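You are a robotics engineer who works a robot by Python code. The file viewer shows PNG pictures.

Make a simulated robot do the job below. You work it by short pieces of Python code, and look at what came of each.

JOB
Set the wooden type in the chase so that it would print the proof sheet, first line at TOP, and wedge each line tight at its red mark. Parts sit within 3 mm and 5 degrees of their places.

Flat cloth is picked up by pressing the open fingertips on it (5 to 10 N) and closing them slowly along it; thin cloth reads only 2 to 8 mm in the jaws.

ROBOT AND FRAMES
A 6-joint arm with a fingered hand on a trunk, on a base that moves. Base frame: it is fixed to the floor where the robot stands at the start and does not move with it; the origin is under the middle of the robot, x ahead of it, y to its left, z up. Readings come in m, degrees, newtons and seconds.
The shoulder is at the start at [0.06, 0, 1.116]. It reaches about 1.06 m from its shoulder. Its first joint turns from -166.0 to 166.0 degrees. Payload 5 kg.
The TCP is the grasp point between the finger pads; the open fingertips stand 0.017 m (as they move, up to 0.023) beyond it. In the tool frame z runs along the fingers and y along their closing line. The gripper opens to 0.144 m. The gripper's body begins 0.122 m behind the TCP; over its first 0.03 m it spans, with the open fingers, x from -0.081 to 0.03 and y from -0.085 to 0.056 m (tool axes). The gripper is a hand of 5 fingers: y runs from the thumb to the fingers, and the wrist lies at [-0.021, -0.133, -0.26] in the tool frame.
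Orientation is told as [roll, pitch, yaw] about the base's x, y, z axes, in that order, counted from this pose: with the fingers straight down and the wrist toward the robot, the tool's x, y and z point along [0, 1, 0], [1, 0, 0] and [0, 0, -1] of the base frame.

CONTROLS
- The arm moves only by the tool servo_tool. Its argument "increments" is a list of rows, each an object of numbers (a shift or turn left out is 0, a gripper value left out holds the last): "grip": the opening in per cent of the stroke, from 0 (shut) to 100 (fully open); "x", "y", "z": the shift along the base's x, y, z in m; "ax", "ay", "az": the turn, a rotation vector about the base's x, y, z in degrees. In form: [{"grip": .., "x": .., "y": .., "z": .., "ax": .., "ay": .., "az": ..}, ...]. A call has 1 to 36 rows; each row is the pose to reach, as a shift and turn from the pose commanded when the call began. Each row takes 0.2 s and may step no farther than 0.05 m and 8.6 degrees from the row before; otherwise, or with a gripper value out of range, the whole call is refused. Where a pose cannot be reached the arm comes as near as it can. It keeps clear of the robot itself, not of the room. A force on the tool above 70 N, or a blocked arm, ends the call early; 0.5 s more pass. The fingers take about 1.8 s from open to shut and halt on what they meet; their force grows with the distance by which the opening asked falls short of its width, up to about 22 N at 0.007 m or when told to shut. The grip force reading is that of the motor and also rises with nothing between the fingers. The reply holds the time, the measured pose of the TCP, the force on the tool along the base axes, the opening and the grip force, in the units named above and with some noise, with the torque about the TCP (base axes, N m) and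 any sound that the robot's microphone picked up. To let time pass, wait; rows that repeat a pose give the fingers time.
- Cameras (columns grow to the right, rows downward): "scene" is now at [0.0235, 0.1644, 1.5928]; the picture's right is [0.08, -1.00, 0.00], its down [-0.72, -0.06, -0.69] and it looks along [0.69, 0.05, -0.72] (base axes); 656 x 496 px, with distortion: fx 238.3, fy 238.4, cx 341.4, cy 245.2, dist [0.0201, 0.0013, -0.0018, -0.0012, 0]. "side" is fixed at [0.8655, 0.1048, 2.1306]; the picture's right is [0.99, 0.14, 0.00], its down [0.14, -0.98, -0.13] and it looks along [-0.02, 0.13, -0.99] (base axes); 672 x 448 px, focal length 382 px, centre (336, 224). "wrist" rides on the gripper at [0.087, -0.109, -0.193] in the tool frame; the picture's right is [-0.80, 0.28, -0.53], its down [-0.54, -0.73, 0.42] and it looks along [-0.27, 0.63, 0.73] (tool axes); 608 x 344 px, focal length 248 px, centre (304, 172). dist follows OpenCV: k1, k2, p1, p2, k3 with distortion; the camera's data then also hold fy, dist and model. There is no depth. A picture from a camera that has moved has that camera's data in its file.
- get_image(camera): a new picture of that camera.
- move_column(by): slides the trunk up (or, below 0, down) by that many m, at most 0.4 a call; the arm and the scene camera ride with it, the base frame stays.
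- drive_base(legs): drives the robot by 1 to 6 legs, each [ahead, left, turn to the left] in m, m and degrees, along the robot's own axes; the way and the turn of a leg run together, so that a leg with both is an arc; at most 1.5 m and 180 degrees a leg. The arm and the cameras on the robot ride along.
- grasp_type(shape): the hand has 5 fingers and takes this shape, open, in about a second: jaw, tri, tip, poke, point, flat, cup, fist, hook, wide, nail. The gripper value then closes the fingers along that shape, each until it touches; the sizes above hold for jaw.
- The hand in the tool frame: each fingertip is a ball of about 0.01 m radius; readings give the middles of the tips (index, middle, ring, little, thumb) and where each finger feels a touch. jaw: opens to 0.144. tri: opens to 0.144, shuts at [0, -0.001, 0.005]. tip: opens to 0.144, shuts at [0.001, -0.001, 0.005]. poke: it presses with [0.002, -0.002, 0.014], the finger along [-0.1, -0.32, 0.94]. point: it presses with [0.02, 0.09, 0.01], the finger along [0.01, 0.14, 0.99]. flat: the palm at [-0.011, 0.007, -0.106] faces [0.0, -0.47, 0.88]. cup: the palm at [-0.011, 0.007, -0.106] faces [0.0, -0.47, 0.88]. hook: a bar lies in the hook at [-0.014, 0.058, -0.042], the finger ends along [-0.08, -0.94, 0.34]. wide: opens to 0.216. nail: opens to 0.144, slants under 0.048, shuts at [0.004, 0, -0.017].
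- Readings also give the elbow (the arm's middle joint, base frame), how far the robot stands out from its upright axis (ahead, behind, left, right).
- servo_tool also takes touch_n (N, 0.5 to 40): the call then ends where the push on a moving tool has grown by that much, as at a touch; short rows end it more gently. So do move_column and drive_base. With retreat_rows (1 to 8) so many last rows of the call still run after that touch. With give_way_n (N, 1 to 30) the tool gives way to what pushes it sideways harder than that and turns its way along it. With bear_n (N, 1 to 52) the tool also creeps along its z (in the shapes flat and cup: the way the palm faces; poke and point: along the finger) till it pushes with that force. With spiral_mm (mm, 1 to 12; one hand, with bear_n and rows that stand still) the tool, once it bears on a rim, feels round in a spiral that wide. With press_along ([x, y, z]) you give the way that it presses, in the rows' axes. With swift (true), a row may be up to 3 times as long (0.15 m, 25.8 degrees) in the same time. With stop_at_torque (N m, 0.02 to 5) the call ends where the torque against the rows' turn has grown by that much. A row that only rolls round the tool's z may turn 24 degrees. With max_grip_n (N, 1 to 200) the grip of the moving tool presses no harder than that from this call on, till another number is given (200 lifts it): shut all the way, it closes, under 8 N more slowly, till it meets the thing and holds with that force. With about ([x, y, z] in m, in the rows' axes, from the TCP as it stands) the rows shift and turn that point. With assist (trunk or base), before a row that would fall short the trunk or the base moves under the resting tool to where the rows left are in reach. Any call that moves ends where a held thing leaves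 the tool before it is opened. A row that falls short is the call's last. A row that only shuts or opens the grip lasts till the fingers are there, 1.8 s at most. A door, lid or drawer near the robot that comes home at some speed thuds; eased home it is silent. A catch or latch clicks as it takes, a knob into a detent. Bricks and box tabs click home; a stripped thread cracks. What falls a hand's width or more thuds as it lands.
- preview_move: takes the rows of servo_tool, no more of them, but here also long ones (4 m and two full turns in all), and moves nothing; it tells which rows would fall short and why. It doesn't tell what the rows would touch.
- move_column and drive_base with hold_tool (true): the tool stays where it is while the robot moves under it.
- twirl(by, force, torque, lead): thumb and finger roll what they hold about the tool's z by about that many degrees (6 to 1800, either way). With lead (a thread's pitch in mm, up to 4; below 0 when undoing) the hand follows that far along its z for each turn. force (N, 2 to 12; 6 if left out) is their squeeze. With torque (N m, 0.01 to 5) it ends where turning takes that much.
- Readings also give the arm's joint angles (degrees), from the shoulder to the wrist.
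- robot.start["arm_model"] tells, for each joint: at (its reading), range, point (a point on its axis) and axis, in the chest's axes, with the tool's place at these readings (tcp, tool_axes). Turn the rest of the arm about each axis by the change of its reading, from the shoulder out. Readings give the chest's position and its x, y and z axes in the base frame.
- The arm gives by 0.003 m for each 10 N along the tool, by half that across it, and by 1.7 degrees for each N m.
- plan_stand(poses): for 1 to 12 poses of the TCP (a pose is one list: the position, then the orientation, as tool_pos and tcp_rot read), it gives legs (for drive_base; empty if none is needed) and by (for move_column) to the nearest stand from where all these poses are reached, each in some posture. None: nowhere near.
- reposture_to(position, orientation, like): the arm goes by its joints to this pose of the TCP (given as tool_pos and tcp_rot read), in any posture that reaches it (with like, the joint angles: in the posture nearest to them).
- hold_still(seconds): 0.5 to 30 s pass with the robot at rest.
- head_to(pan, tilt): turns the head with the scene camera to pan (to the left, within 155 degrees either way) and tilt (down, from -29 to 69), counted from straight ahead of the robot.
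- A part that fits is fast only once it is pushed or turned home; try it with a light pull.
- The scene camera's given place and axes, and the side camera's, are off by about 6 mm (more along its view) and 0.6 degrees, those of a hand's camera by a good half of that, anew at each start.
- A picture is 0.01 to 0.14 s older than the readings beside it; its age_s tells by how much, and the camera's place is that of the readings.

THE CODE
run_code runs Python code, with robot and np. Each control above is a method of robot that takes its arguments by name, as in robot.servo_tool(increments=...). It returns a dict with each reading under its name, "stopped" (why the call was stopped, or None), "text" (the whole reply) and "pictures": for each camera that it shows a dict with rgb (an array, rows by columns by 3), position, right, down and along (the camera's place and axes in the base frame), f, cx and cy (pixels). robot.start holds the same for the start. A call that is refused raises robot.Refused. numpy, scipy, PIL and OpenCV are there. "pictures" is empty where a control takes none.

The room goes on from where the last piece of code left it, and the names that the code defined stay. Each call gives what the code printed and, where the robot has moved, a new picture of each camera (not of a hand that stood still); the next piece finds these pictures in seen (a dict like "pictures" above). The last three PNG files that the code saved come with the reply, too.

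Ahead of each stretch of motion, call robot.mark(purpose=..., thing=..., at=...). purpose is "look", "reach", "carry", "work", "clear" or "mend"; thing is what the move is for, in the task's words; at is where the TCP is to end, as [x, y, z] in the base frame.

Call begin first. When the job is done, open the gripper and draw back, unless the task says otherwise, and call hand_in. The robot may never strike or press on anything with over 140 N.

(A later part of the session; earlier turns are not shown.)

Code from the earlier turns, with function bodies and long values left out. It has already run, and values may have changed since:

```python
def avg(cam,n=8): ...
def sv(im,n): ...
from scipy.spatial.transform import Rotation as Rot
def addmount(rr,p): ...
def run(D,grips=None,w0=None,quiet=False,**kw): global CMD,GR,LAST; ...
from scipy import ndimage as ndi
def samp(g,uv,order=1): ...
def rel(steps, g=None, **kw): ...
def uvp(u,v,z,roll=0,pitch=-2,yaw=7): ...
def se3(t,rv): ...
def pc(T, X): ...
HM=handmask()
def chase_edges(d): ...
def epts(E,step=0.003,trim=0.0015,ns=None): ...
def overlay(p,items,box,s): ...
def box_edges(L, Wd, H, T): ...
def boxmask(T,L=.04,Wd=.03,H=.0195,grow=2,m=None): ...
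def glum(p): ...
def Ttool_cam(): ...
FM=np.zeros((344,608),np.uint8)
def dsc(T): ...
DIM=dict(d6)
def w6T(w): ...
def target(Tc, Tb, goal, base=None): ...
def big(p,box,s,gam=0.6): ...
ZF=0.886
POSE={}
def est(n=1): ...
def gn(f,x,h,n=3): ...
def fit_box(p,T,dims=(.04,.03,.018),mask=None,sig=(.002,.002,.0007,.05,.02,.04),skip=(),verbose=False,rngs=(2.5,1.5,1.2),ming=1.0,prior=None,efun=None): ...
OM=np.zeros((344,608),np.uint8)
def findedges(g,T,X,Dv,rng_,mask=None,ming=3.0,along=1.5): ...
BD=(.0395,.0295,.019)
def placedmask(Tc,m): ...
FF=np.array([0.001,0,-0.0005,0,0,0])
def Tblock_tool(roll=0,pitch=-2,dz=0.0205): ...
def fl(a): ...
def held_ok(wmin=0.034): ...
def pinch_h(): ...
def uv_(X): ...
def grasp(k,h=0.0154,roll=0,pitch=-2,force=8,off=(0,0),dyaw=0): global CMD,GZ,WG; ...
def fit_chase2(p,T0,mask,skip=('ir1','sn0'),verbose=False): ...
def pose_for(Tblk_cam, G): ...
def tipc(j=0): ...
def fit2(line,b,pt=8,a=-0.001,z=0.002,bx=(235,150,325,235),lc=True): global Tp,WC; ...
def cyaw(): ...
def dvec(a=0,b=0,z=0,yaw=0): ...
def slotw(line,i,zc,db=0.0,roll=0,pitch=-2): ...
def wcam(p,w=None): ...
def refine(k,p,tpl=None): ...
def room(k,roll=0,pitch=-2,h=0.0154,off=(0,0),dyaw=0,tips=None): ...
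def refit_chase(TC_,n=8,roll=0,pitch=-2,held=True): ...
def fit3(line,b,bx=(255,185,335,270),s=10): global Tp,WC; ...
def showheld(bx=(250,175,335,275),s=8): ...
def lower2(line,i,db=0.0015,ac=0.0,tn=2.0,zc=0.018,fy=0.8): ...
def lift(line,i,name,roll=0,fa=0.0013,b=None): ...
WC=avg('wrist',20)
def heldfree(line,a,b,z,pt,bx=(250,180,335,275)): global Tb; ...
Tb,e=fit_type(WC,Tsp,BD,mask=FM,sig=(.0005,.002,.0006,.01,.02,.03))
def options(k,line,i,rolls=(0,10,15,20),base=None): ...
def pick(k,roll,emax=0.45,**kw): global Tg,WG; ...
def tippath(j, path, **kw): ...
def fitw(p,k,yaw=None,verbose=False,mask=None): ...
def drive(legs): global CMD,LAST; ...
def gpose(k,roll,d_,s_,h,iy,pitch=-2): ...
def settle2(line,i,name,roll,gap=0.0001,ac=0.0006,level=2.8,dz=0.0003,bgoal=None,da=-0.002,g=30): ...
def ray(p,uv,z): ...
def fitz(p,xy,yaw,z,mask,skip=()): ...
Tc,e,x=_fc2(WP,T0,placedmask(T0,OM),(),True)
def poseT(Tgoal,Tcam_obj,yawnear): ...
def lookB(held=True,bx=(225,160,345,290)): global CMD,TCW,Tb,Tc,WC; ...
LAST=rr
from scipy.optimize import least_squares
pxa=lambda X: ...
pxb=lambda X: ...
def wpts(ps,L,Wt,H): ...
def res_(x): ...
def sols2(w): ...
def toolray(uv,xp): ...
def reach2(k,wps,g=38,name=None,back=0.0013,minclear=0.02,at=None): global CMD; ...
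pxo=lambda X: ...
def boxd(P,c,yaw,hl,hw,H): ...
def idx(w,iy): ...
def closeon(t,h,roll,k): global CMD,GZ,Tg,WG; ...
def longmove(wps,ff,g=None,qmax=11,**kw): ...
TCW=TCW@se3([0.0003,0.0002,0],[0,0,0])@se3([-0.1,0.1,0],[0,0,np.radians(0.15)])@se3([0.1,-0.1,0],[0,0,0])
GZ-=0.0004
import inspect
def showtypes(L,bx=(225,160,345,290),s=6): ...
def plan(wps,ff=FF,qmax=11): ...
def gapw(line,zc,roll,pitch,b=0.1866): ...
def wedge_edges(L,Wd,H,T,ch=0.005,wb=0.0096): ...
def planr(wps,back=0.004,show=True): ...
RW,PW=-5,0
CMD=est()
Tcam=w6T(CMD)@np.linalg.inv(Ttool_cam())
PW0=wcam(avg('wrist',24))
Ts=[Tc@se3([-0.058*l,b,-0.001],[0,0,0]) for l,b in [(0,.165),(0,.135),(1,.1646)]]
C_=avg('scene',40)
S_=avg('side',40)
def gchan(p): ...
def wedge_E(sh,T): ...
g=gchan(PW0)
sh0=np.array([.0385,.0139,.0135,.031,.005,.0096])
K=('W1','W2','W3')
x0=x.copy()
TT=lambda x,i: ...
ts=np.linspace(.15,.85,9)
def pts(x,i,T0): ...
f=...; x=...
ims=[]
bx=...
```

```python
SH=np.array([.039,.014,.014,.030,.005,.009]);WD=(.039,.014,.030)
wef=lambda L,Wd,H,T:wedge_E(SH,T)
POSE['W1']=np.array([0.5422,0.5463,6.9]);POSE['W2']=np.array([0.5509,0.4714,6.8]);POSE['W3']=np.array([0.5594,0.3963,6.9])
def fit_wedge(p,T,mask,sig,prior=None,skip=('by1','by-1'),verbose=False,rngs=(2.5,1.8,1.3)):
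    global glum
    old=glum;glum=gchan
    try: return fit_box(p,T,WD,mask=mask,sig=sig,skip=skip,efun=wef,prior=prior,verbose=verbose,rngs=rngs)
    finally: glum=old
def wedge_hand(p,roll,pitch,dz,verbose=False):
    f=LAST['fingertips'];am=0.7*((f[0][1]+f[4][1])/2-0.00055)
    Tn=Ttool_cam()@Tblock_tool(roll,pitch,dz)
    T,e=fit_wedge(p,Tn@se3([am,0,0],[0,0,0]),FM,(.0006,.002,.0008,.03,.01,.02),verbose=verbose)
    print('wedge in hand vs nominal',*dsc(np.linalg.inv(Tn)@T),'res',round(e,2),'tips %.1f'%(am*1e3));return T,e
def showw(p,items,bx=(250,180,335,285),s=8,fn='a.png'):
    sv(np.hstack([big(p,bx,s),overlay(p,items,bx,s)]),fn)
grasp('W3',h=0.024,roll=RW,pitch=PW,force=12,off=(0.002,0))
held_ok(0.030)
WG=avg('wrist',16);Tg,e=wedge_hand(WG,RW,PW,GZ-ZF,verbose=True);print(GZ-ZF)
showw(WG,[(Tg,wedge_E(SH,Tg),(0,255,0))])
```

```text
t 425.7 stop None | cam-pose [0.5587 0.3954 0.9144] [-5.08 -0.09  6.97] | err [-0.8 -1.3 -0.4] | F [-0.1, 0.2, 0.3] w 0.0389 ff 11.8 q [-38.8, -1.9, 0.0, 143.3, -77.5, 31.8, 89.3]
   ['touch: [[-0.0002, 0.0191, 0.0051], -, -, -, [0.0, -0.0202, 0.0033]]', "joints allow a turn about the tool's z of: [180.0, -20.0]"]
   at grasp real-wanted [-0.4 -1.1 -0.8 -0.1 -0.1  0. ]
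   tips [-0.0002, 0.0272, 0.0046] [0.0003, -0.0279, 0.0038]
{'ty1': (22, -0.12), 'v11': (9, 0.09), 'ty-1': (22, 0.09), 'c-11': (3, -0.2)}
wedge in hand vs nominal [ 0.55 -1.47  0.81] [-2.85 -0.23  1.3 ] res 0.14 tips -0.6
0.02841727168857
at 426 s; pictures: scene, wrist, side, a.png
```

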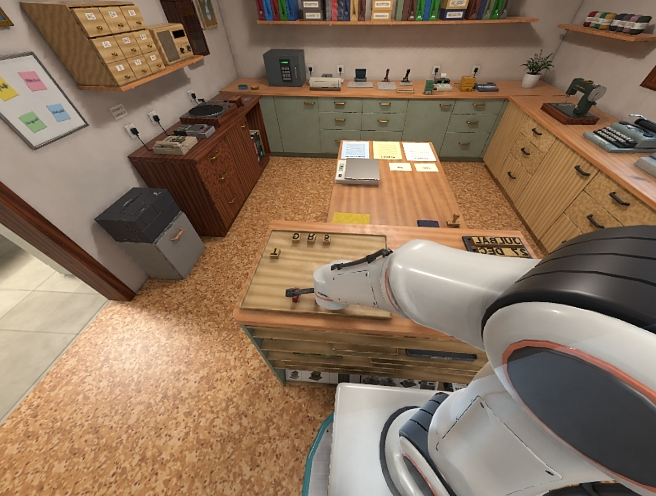

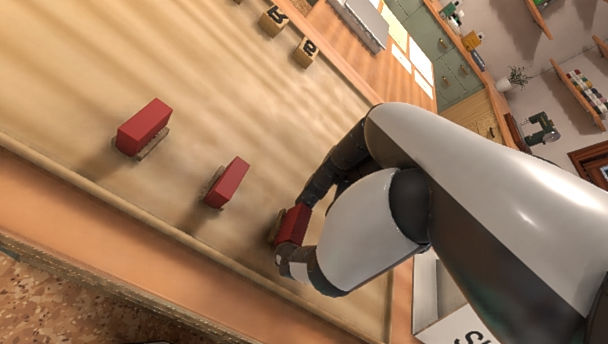

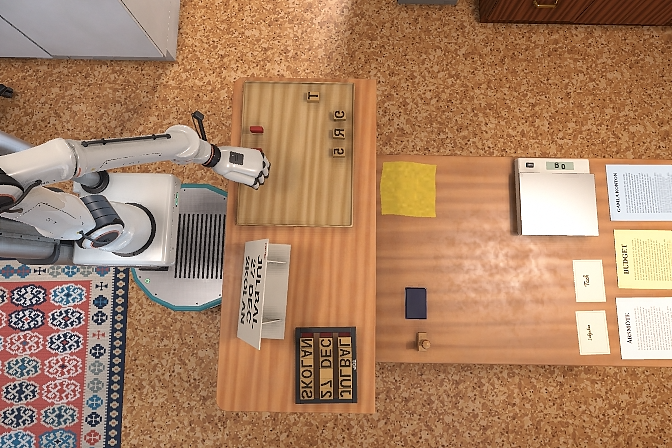

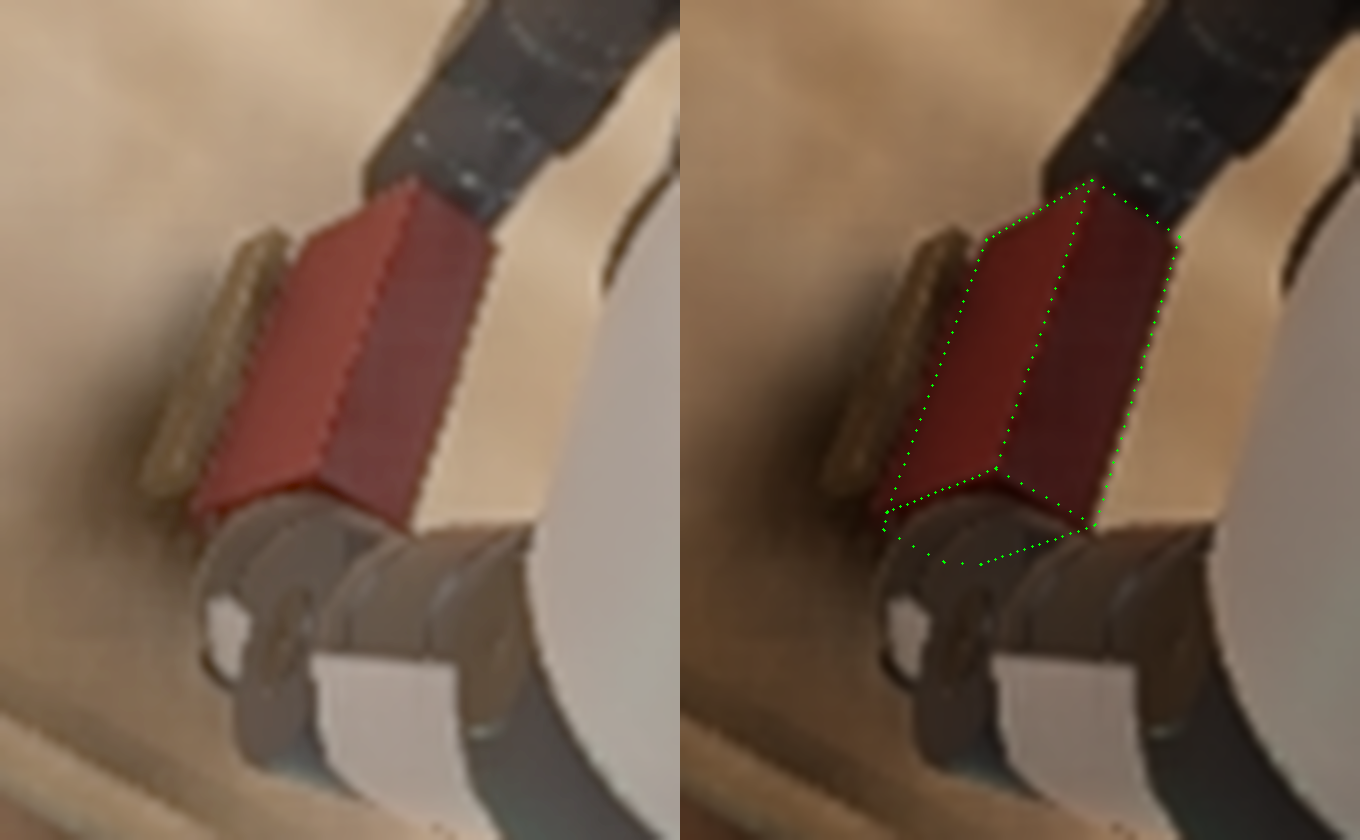

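```python
w=gapw(0,0.9355,RW,PW,b=0.1875)
pre=[CMD+[0,0,.034,0,0,0],uvp(.70,.30,.975,-5,1,7),uvp(.81,.21,.98,-4,2,7),uvp(.89,.03,.975,-3,1.5,8),uvp(.905,-.10,.962,-4.5,.5,8.6)]
D,Q=plan(pre+[w+dvec(0,0.022,0.012),w]);print(np.round(Q).astype(int))
```

```text
19 ik 0.0001 [(0.116, 'fing'), (0.108, 'hand'), (0.099, 'hand'), (0.096, 'arm4'), (0.092, 'arm4'), (0.096, 'arm4'), (0.104, 'arm4'), (0.111, 'arm4'), (0.115, 'arm4'), (0.116, 'cam'), (0.112, 'cam'), (0.105, 'cam'), (0.1, 'cam'), (0.098, 'cam')] [ 30.  38.  81.  22.  35. -66.]
[[-39  -3 143 -75  33  86]
 [-39  -6 142 -69  35  78]
 [-35  -6 138 -63  34  68]
 [-30  -2 132 -58  32  60]
 [-25   2 127 -53  30  52]
 [-20   6 122 -46  28  43]
 [-15   9 118 -38  26  32]
 [-10  12 114 -30  25  22]
 [ -5  14 110 -23  24  11]
 [ -1  17 107 -15  24   1]
 [  3  19 104  -7  24 -10]
 [  7  22 101   0  26 -21]
 [ 11  24  97   6  27 -31]
 [ 15  27  94  10  29 -39]
 [ 19  30  91  14  30 -46]
 [ 23  32  88  17  31 -53]
 [ 27  35  85  20  33 -60]
 [ 29  37  82  22  34 -64]
 [ 30  38  81  22  35 -66]]
at 426 s; pictures: none, as the robot has not moved
```

```python
robot.mark(purpose='carry',thing='wedge',at=fl(gapw(0,0.9105,RW,PW)))
longmove(pre+[w+dvec(0,0.022,0.012),w],FF)
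assert not LAST['stopped']
def redmask(p):
    r=p['rgb'].astype(float);return ((r[...,0]+10)/(r[...,1]+10)>1.55)
def look_wedge(roll,pitch,held=True,vc=False,Tprev=None):
    global WC,Tc,Tb,CMD
    WC=avg('wrist',20);addmount(LAST,WC);CMD=est()
    T0=np.linalg.inv(w6T(CMD)@np.linalg.inv(Ttool_cam()))@TCW
    m=placedmask(T0,boxmask(Ttool_cam()@Tblock_tool(roll,pitch,GZ-ZF),L=.04,Wd=.016,H=.031,m=HM if held else HM|OM))
    for l in WEDGED: m=boxmask(T0@se3([-0.058*l,0.1865,-0.001],[0,0,0]),L=.04,Wd=.016,H=.033,m=m)
    Tc,e,x=fit_chase2(WC,T0,m,verbose=vc)
    print('chase res %.2f'%e,'vs known',np.round(x[:3]*1e3,2),np.round(np.degrees(x[3:]),2))
    if held:
        Tb,e2=wedge_hand(WC,roll,pitch,GZ-ZF,verbose=True);print('held in chase',*dsc(np.linalg.inv(Tc)@Tb),'pinch',pinch_h())
        showw(WC,[(Tb,wedge_E(SH,Tb),(0,255,0)),(Tc,chase_edges(DIM),(0,255,255))],(245,180,335,285))
WEDGED=[]
look_wedge(RW,PW,vc=True)
```

```text
rows 19 ikerr 0.0001 clear 0.092 arm4 qend [ 30.  38.  81.  22.  35. -66.] min|q6| 24.0
t 430.7 stop None | cam-pose [ 0.9175 -0.0737  0.9391] [-4.96 -0.05  8.47] | err [ 1.5 -0.2 -1.6] | F [0.4, 0.3, -0.3] w 0.0373 ff 12.0 q [30.0, 38.7, 0.0, 80.5, 22.1, 34.7, -65.1]
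   ['touch: [[-0.0001, 0.0199, 0.0051], -, -, -, [-0.0002, -0.0198, 0.0042]]', "joints allow a turn about the tool's z of: [10.0, -60.0]"]
   real-wanted [ 0.6 -0.3 -1.2  0.1  0.1 -0.3]
{'of': (10, -0.04), 'or': (5, 0.09), 'sf0': (2, -0.53), 'sl0': (5, 0.27), 'sr0': (2, 0.02), 'sf1': (2, 0.13), 'sn1': (4, -0.22), 'sl1': (5, -0.03), 'il0': (11, -0.19), 'il1': (13, -0.32), 'il2': (2, 0.28)}
chase res 0.27 vs known [0.9  1.04 0.56] [-0.19  0.15 -0.28]
{'ty1': (23, 0.1), 'v11': (10, 0.14), 'ty-1': (22, -0.69), 'v-11': (4, -0.05), 'c-11': (3, 0.2)}
wedge in hand vs nominal [-1.39  1.59  0.65] [ 2.44 -0.09 -0.21] res 0.2 tips -1.2
held in chase [ -1.81 187.59  23.07] [ 2.69 -0.15 -0.26] pinch [ -0.4497 185.8912  46.032 ]
at 431 s; pictures: scene, wrist, side, a.png
```

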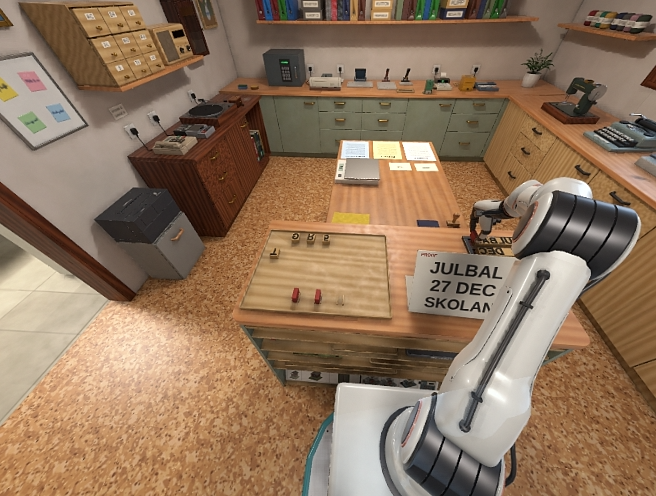

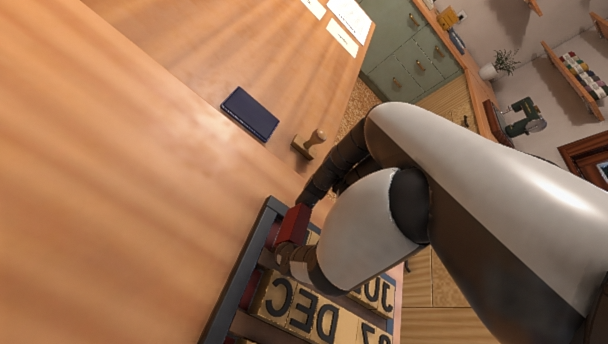

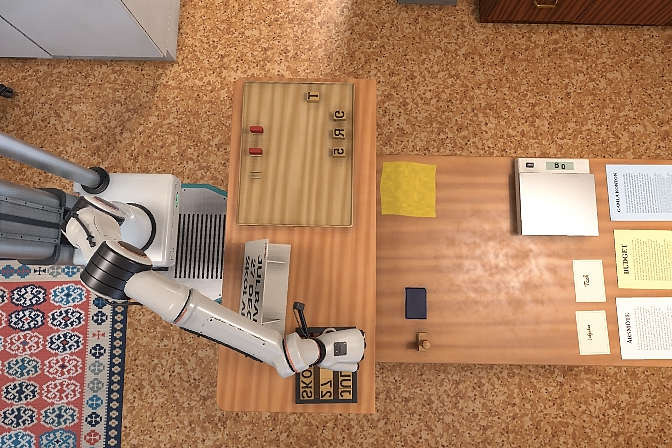

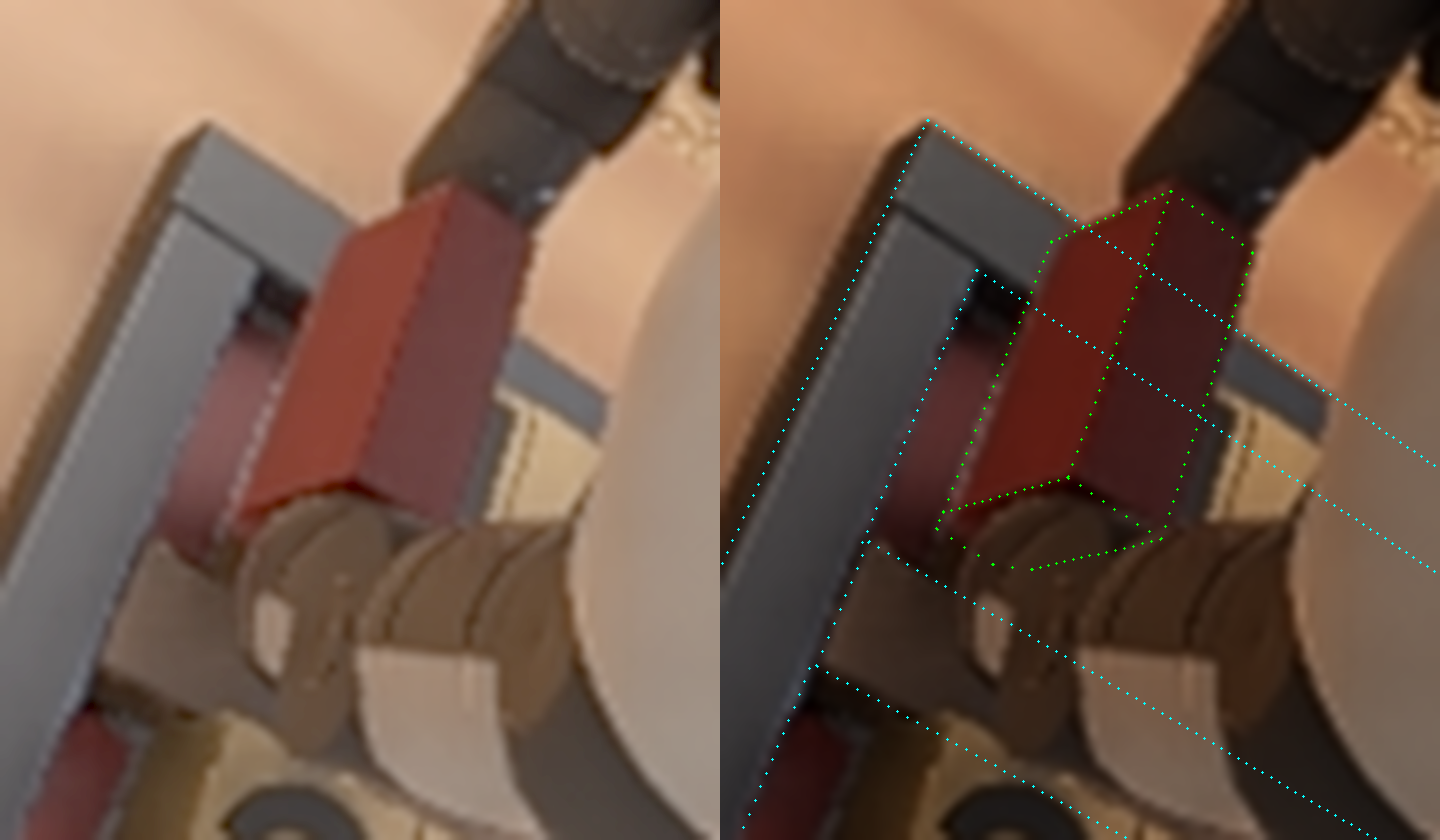

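```python
def cfit(p,T0,sig,edges=('tx1','ty1','ty-1','v11','by1','v-11','tx-1'),mask=None,sh=None,verbose=True,R_=2.6,zc=0.024,its=6,T=None):
    sh=SH if sh is None else sh
    I=p['rgb'].astype(float);I=np.stack([ndi.gaussian_filter(I[...,c],0.4) for c in range(3)],-1)
    Wc=np.array([[.3,.59,.11],[.9,-.9,0],[.45,.45,-.9]]);I=I@Wc.T
    C=se3([0,0,zc],[0,0,0]);Ci=np.linalg.inv(C);mk=lambda x:T0@C@se3(x[:3],x[3:6])@Ci
    x=np.zeros(6)
    if T is not None:
        e=Ci@np.linalg.inv(T0)@T@C;x=np.r_[e[:3,3],Rot.from_matrix(e[:3,:3]).as_rotvec()]
    s=np.linspace(-R_,R_,27)
    for it in range(its):
        T=mk(x);E=[e for e in wedge_E(sh,T) if e[2] in edges];X,Dv,J=epts(E,0.0012,0.003)
        uv=pc(T,X);tn=pc(T,X+Dv*1e-4)-uv;tn/=np.linalg.norm(tn,axis=1)[:,None];n=np.c_[-tn[:,1],tn[:,0]]
        P=uv[:,None]+n[:,None]*s[None,:,None]
        pr=np.stack([samp(I[...,c],P.reshape(-1,2)).reshape(len(X),-1) for c in range(3)],-1)
        c0=pr[:,:4].mean(1);c1=pr[:,-4:].mean(1);d=c1-c0;con=np.linalg.norm(d,axis=1)
        t=((pr-c0[:,None])*d[:,None]).sum(2)/(con**2+1e-6)[:,None]
        off=(0.5-np.clip(t,-.2,1.2)).mean(1)*2*R_
        ok=con>9
        if mask is not None: ok&=samp(mask.astype(float),uv)<0.3
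        q=uv+n*off[:,None];cnt=np.bincount(J[ok],minlength=len(E));w=np.minimum(con/25,1)/np.sqrt(np.maximum(cnt[J],4)/4.);wr=np.ones(len(J))
        for k in range(3):
            f=lambda x:np.r_[(((pc(mk(x),X)-q)*n).sum(1)*w*wr)[ok]/0.3,x/np.array(sig)]
            x=gn(f,x,[1e-6]*3+[1e-5]*3,1);r_=((pc(mk(x),X)-q)*n).sum(1);wr=1/np.sqrt(1+(r_/0.4)**2)
    if verbose: print({E[i][2]:(int((J[ok]==i).sum()),round(float(np.median(r_[ok&(J==i)])),2)) for i in sorted(set(J[ok]))})
    return mk(x),float(np.median(np.abs(r_[ok])))
THM=FM.copy();THM[:232]=0
Tn=Ttool_cam()@Tblock_tool(RW,PW,GZ-ZF)
ims=[]
for p_ in(WG,WC):
    T,e=cfit(p_,Tn,(.001,.002,.0006,.02,.008,.02),mask=THM);print(*dsc(np.linalg.inv(Tn)@T),e)
    ims.append(overlay(p_,[(T,wedge_E(SH,T),(0,255,0))],(260,190,325,260),11))
sv(np.hstack(ims),'a.png');print(dsc(np.linalg.inv(Tc)@T))
```

```text
{'tx1': (11, 0.02), 'ty1': (32, -0.1), 'by1': (32, 0.04), 'v11': (20, 0.02), 'ty-1': (30, 0.03), 'v-11': (3, -1.38)}
[ 0.79 -0.37  0.28] [ 0.25 -0.02  0.19] 0.09982174787196187
{'tx1': (11, 0.0), 'ty1': (32, -0.0), 'by1': (32, 0.04), 'v11': (20, 0.06), 'ty-1': (30, 0.0), 'v-11': (2, -0.15)}
[ 0.78 -0.42  0.26] [-0.07  0.01  0.83] 0.14264349274292035
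(array([  0.36, 185.58,  22.67]), array([ 0.18, -0.06,  0.78]))
at 431 s; pictures: a.png
```

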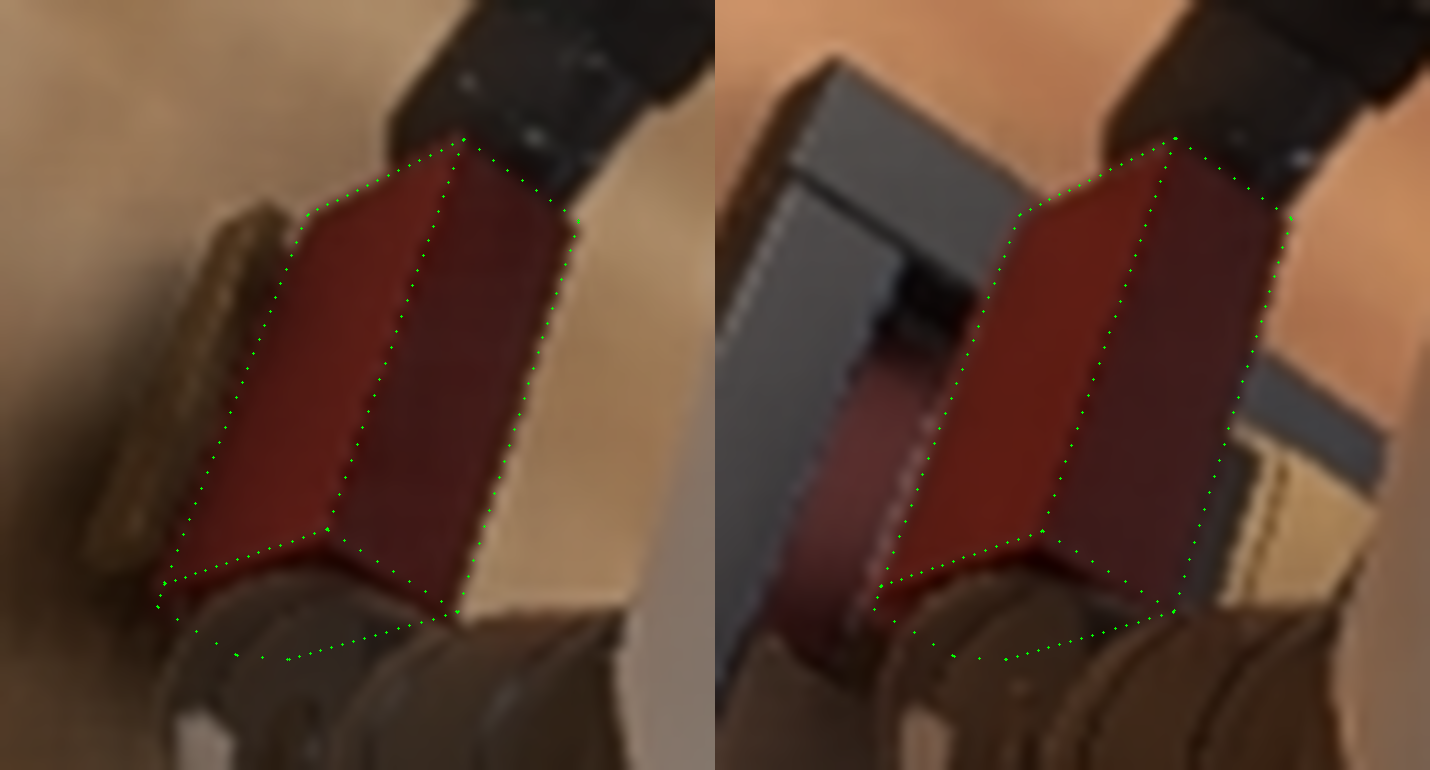

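```python
for L_ in(.039,.040,.0405):
    sh=SH.copy();sh[0]=L_
    T,e=cfit(WC,Tn,(.001,.002,.0006,.02,.008,.02),edges=('tx1','ty1','ty-1','v11','by1','tx-1','v-11'),sh=sh,R_=1.8);print(L_,*dsc(np.linalg.inv(Tn)@T),dsc(np.linalg.inv(Tc)@T),e)
print(tipc(0),tipc(4),LAST['text'].split('touch:')[1].split('\n')[0])
Ts=[Tc@se3([-0.058*l,b,-0.001],[0,0,0]) for l,b in [(1,.1646),(1,.135),(1,.105),(0,.165)]]
bx=(215,185,350,344)
sv(overlay(WC,[(T,box_edges(*BD,T),(0,255,0)) for T in Ts]+[(Tc,chase_edges(DIM),(0,255,255))],bx,7),'a.png')
```

```text
{'tx1': (11, -0.17), 'ty1': (32, 0.02), 'by1': (32, 0.01), 'v11': (20, 0.02), 'tx-1': (11, 0.33), 'ty-1': (32, -0.08), 'v-11': (20, -0.09)}
0.039 [ 0.27 -0.2   0.58] [-0.08 -0.41  1.36] (array([ -0.16, 185.79,  23.  ]), array([ 0.18, -0.47,  1.31])) 0.11158538982296651
{'tx1': (11, 0.01), 'ty1': (33, 0.01), 'by1': (33, -0.01), 'v11': (20, 0.02), 'tx-1': (11, 0.1), 'ty-1': (33, -0.02), 'v-11': (20, -0.01)}
0.04 [ 0.31 -0.39  0.18] [-0.04 -0.01  0.62] (array([ -0.11, 185.61,  22.59]), array([ 0.22, -0.08,  0.58])) 0.07607658907874981
{'tx1': (11, 0.07), 'ty1': (33, -0.0), 'by1': (33, 0.01), 'v11': (20, 0.05), 'tx-1': (11, 0.01), 'ty-1': (33, -0.03), 'v-11': (20, 0.01)}
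0.0405 [ 0.3  -0.48 -0.01] [-0.03  0.19  0.31] (array([ -0.13, 185.52,  22.41]), array([0.23, 0.13, 0.26])) 0.08947832370132047
[ 24.9205 185.7471  45.7683] [-28.6804 186.2948  46.9736]  [[-0.0001, 0.0199, 0.0051], -, -, -, [-0.0002, -0.0198, 0.0042]]
at 431 s; pictures: a.png
```

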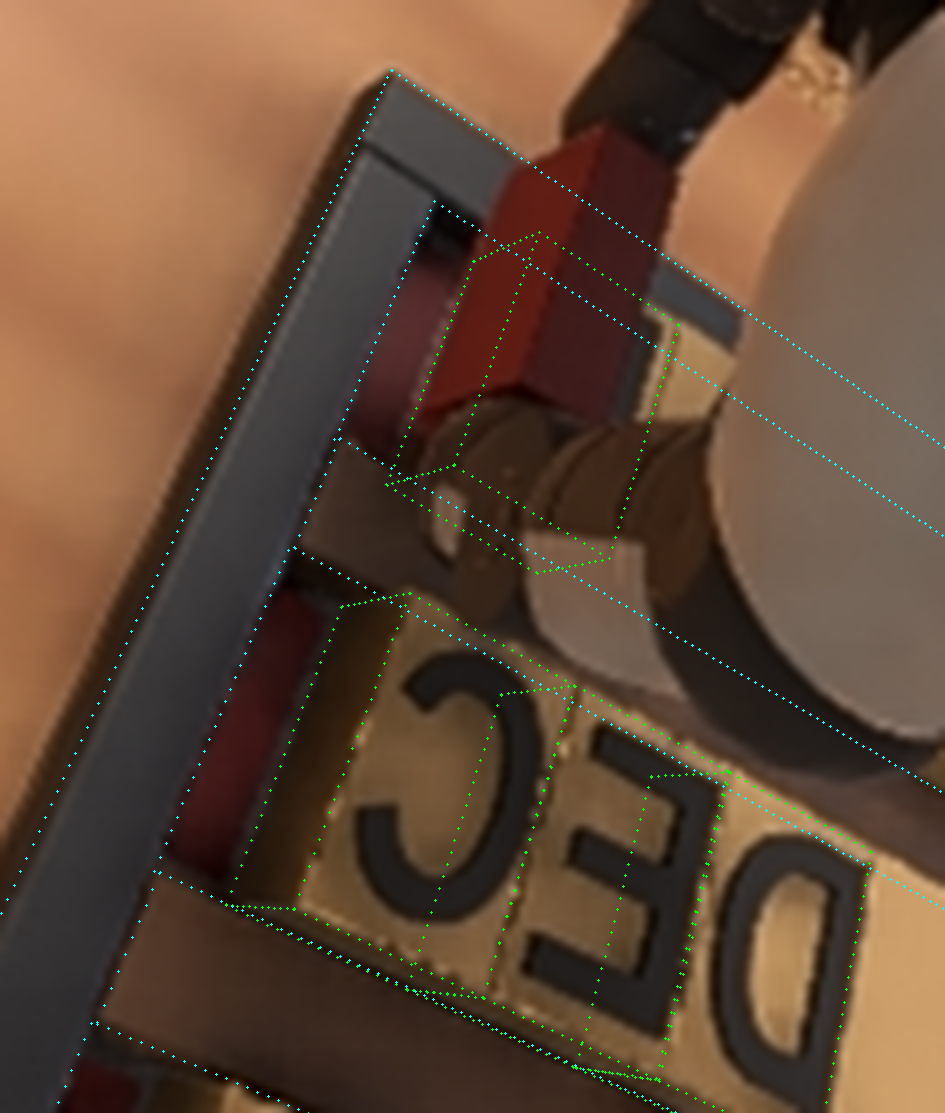

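```python
SH[0]=0.040;WD=(.04,.014,.03)
def wedge_hand(p,roll,pitch,dz,verbose=False,sig=(.001,.002,.0007,.025,.008,.02),edges=('tx1','ty1','ty-1','v11','by1','tx-1','v-11','v-1-1','v1-1')):
    Tn=Ttool_cam()@Tblock_tool(roll,pitch,dz)
    T,e=cfit(p,Tn,sig,edges=('tx1','ty1','ty-1','v11','by1'),mask=THM,verbose=False)
    T,e=cfit(p,Tn,sig,edges=edges,R_=1.8,T=T,verbose=verbose)
    print('wedge in hand vs nominal',*dsc(np.linalg.inv(Tn)@T),'res',round(e,2));return T,e
Tb,e=wedge_hand(WC,RW,PW,GZ-ZF)
def lowerw(line,b=0.187,ac=0.0,tn=2.5,zend=-0.001,z1=0.011):
    Q=np.linalg.inv(Tc)@Tb;e=Rot.from_matrix(Q[:3,:3]).as_euler('xyz')
    G=np.eye(4);G[:3,:3]=Rot.from_euler('xyz',[0,e[1],0]).as_matrix();G[:3,3]=[-0.058*line+ac,b,Q[2,3]]
    d=target(Tc,Tb,G)-CMD;print('   shift',np.round(d*[1e3,1e3,1e3,1,1,1],1))
    h=Q[2,3];hs_=[h-(h-z1)*f for f in(.15,.45,.75,1)]+list(np.arange(z1-0.0015,zend-1e-4,-0.0015))
    D=[CMD+d*(0.75 if j==0 else 1)+[0,0,z-h,0,0,0] for j,z in enumerate(hs_)]
    return run(np.array(D),touch_n=tn)
lowerw(0)
look_wedge(RW,PW)
```

```text
wedge in hand vs nominal [ 0.17 -0.36  0.33] [-0.1   0.03  0.67] res 0.09
   shift [ 0.   1.5 -0.  -0.2 -0.  -0.6]
t 433.4 stop stopped in row 11: the force on the tool changed by as much as was asked; the commanded pose now lies on the row's line, as far along as the tool got | cam-pose [ 0.9161 -0.0727  0.9218] [-5.37  0.15  8.01] | err [-1.6 -0.3  6.5] | F [0.5, -0.1, 1.0] w 0.0373 ff 11.7 q [29.7, 39.5, 0.0, 81.9, 23.6, 31.8, -65.1]
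   ['touch: [[0.0003, 0.0196, 0.0054], -, -, -, [-0.0007, -0.0202, 0.0042]]', "joints allow a turn about the tool's z of: [10.0, -60.0]", "stopped in row 11: the force on the tool changed by as much as was asked; the commanded pose now lies on the row's line, as far along as the tool got"]
chase res 0.14 vs known [-0.36  1.    0.43] [-0.12  0.2   0.  ]
{'tx1': (11, -0.11), 'ty1': (33, 0.02), 'by1': (33, 0.16), 'v11': (20, 0.01), 'tx-1': (11, 0.04), 'ty-1': (33, -0.12), 'v-11': (20, -0.0), 'v-1-1': (7, -0.26)}
wedge in hand vs nominal [-0.21  0.4   0.81] [ 1.54 -0.02  0.87] res 0.12
held in chase [ -1.46 187.14   5.29] [ 1.27 -0.01  0.07] pinch [ -1.2547 186.8411  28.101 ]
at 433 s; pictures: scene, wrist, side, a.png
```

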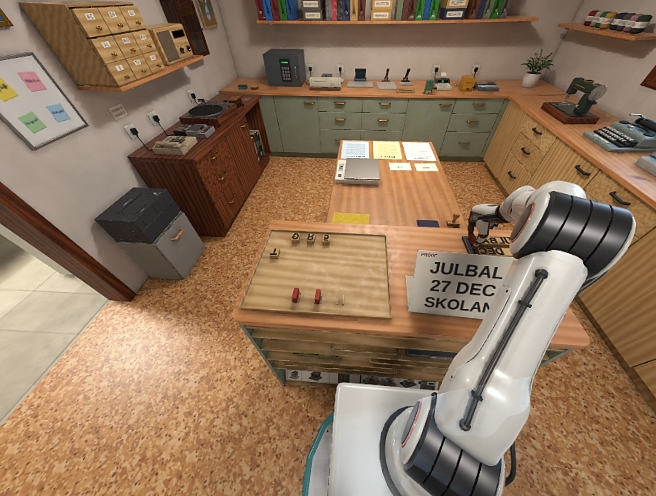

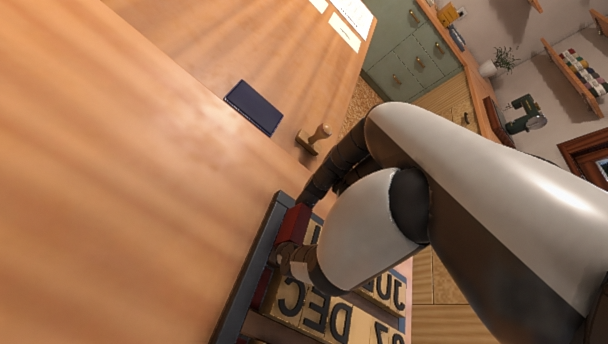

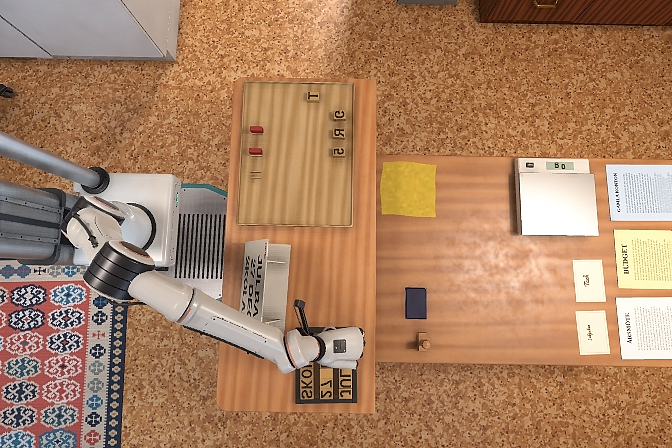

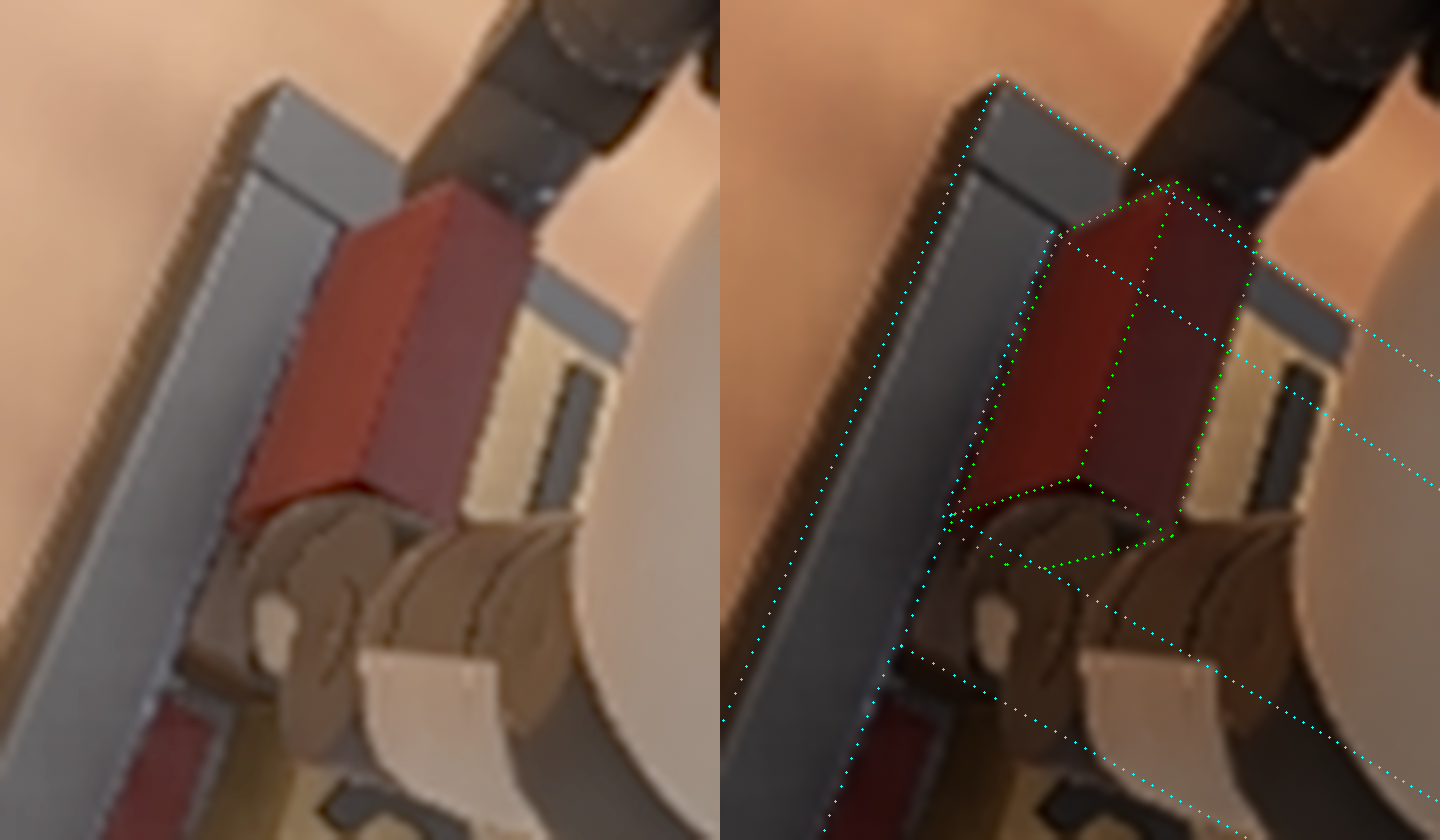

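```python
robot.mark(purpose='work',thing='wedge',at=fl(CMD[:3]+dvec(.0013,0,-.006)[:3]))
rel([dvec(.0008,-.0001,.0004),dvec(.0014,-.0002,.0003),dvec(.0014,-.0002,-.001),dvec(.0014,-.0003,-.0025),dvec(.0014,-.0004,-.004),dvec(.0014,-.0004,-.0055),dvec(.0014,-.0004,-.007)],None,touch_n=5)
look_wedge(RW,PW);print(LAST['wrist_torque'])
```

```text
t 435.2 stop stopped in row 7: the force on the tool changed by as much as was asked; the commanded pose now lies on the row's line, as far along as the tool got | cam-pose [ 0.9161 -0.0723  0.9198] [-5.4   0.23  7.88] | err [-0.8  1.2  5.8] | F [-0.3, -1.4, 1.6] w 0.0347 ff 11.9 q [29.6, 39.8, 0.0, 81.6, 23.6, 31.7, -65.0]
   ['touch: [[0.0, 0.0206, 0.0067], -, -, -, [0.0, -0.0191, 0.0047]]', "joints allow a turn about the tool's z of: [10.0, -60.0]", "stopped in row 7: the force on the tool changed by as much as was asked; the commanded pose now lies on the row's line, as far along as the tool got"]
chase res 0.17 vs known [-0.71  2.32  1.  ] [-0.15  0.18 -0.03]
{'tx1': (11, -0.07), 'ty1': (33, 0.01), 'by1': (33, 0.14), 'v11': (20, -0.03), 'tx-1': (11, -0.14), 'ty-1': (33, -0.1), 'v-11': (20, -0.01), 'v-1-1': (9, -0.01)}
wedge in hand vs nominal [ 0.71 -0.04  0.71] [0.41 0.16 1.56] res 0.11
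held in chase [  0.7  186.4    3.93] [0.17 0.24 0.71] pinch [  0.0283 186.5507  26.8415]
[-0.01, 0.01, -0.03]
at 435 s; pictures: scene, wrist, side, a.png
```

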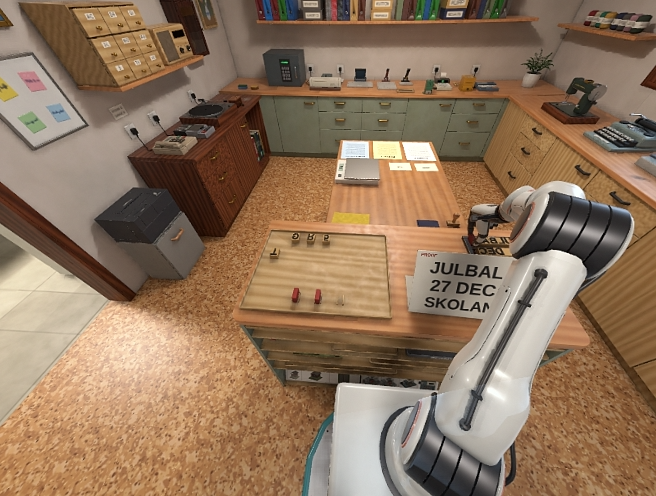

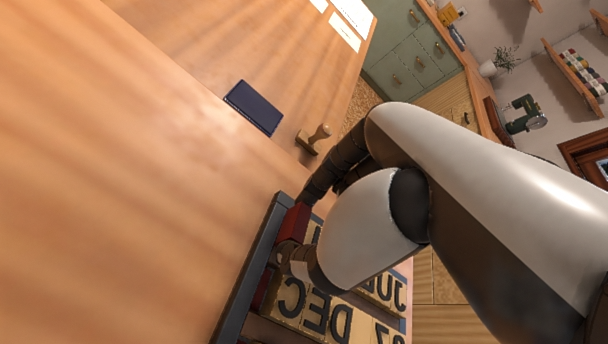

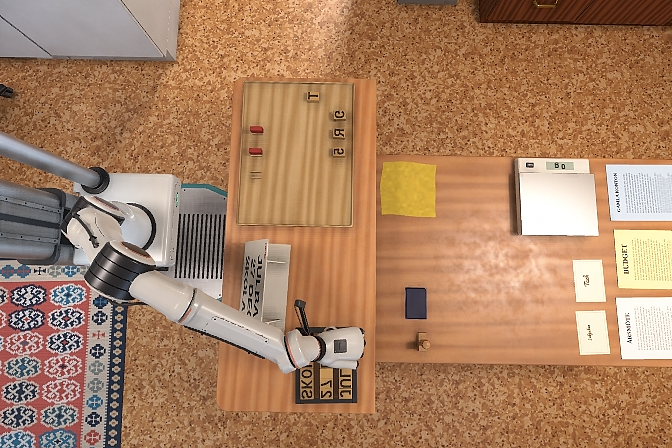

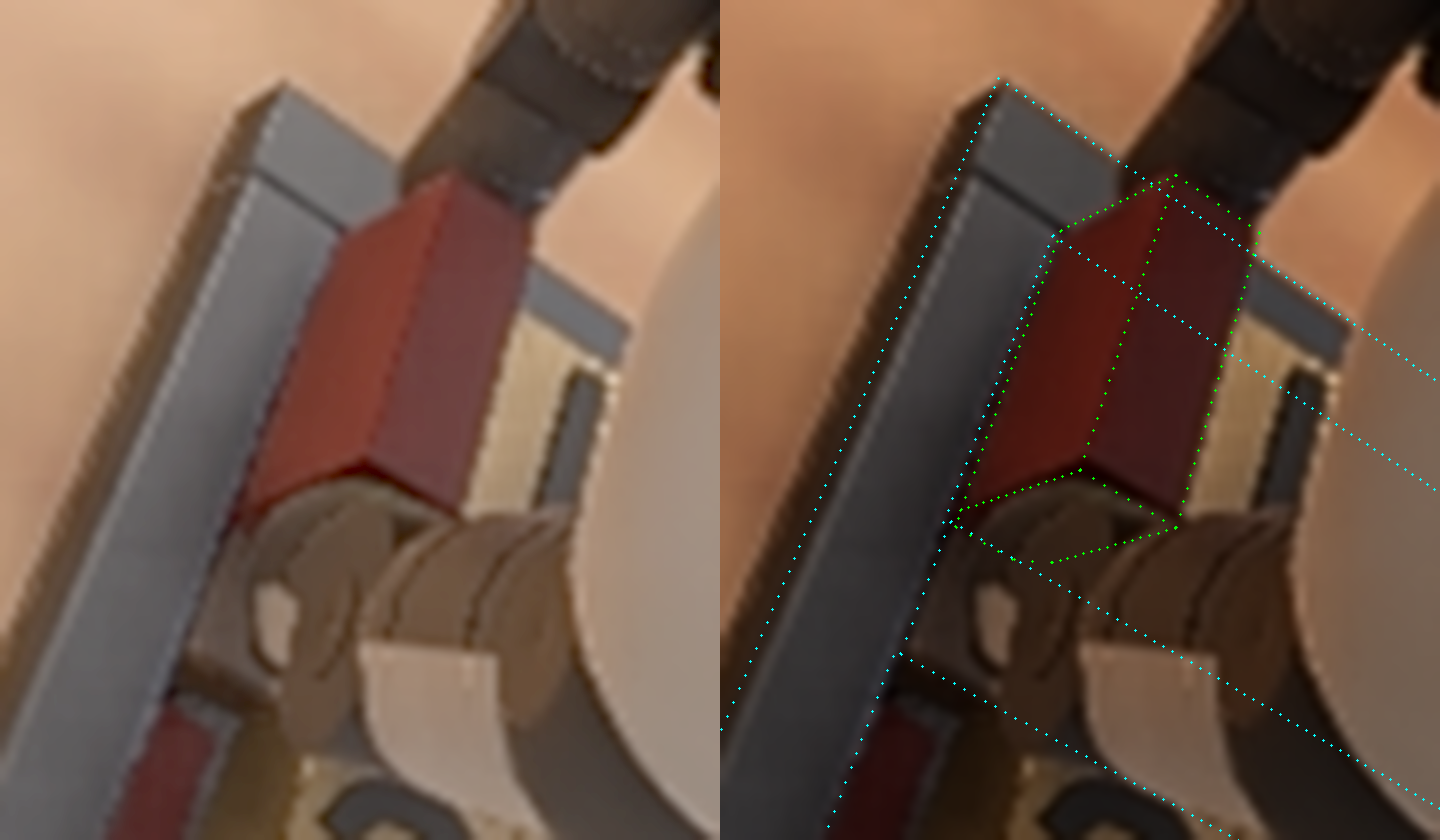

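```python
rel([dvec(-.0003,-.0003,-z) for z in(.002,.004,.006,.008,.0095,.011,.012)],[0]*7,touch_n=15,max_grip_n=18)
look_wedge(RW,PW);print(LAST['wrist_torque'],LAST['fingertips'][0],LAST['fingertips'][4])
```

```text
t 436.8 stop None | cam-pose [ 0.918  -0.0739  0.9157] [-5.46  0.11  7.89] | err [ 2.  -1.4  7.3] | F [1.3, 0.3, 11.5] w 0.0355 ff 17.7 q [29.6, 40.4, 0.0, 81.3, 23.9, 31.3, -65.2]
   ['touch: [[-0.0001, 0.021, 0.0051], -, -, -, [0.0004, -0.0194, 0.0041]]', "joints allow a turn about the tool's z of: [10.0, -60.0]"]
chase res 0.20 vs known [0.31 1.25 0.54] [-0.13  0.18 -0.28]
{'tx1': (11, -0.04), 'ty1': (33, -0.12), 'by1': (33, 0.14), 'v11': (20, 0.01), 'tx-1': (11, 0.14), 'ty-1': (33, -0.44), 'v-11': (19, 0.03), 'v-1-1': (12, 0.73)}
wedge in hand vs nominal [ 2.06 -0.54  1.02] [1.44 0.17 0.56] res 0.18
held in chase [  3.14 185.29   0.22] [ 1.06  0.14 -0.08] pinch [  1.0682 185.9991  22.8093]
[-0.04, 0.19, -0.04] [0.0004, 0.0265, 0.006] [-0.0003, -0.0276, 0.0029]
at 437 s; pictures: scene, wrist, side, a.png
```

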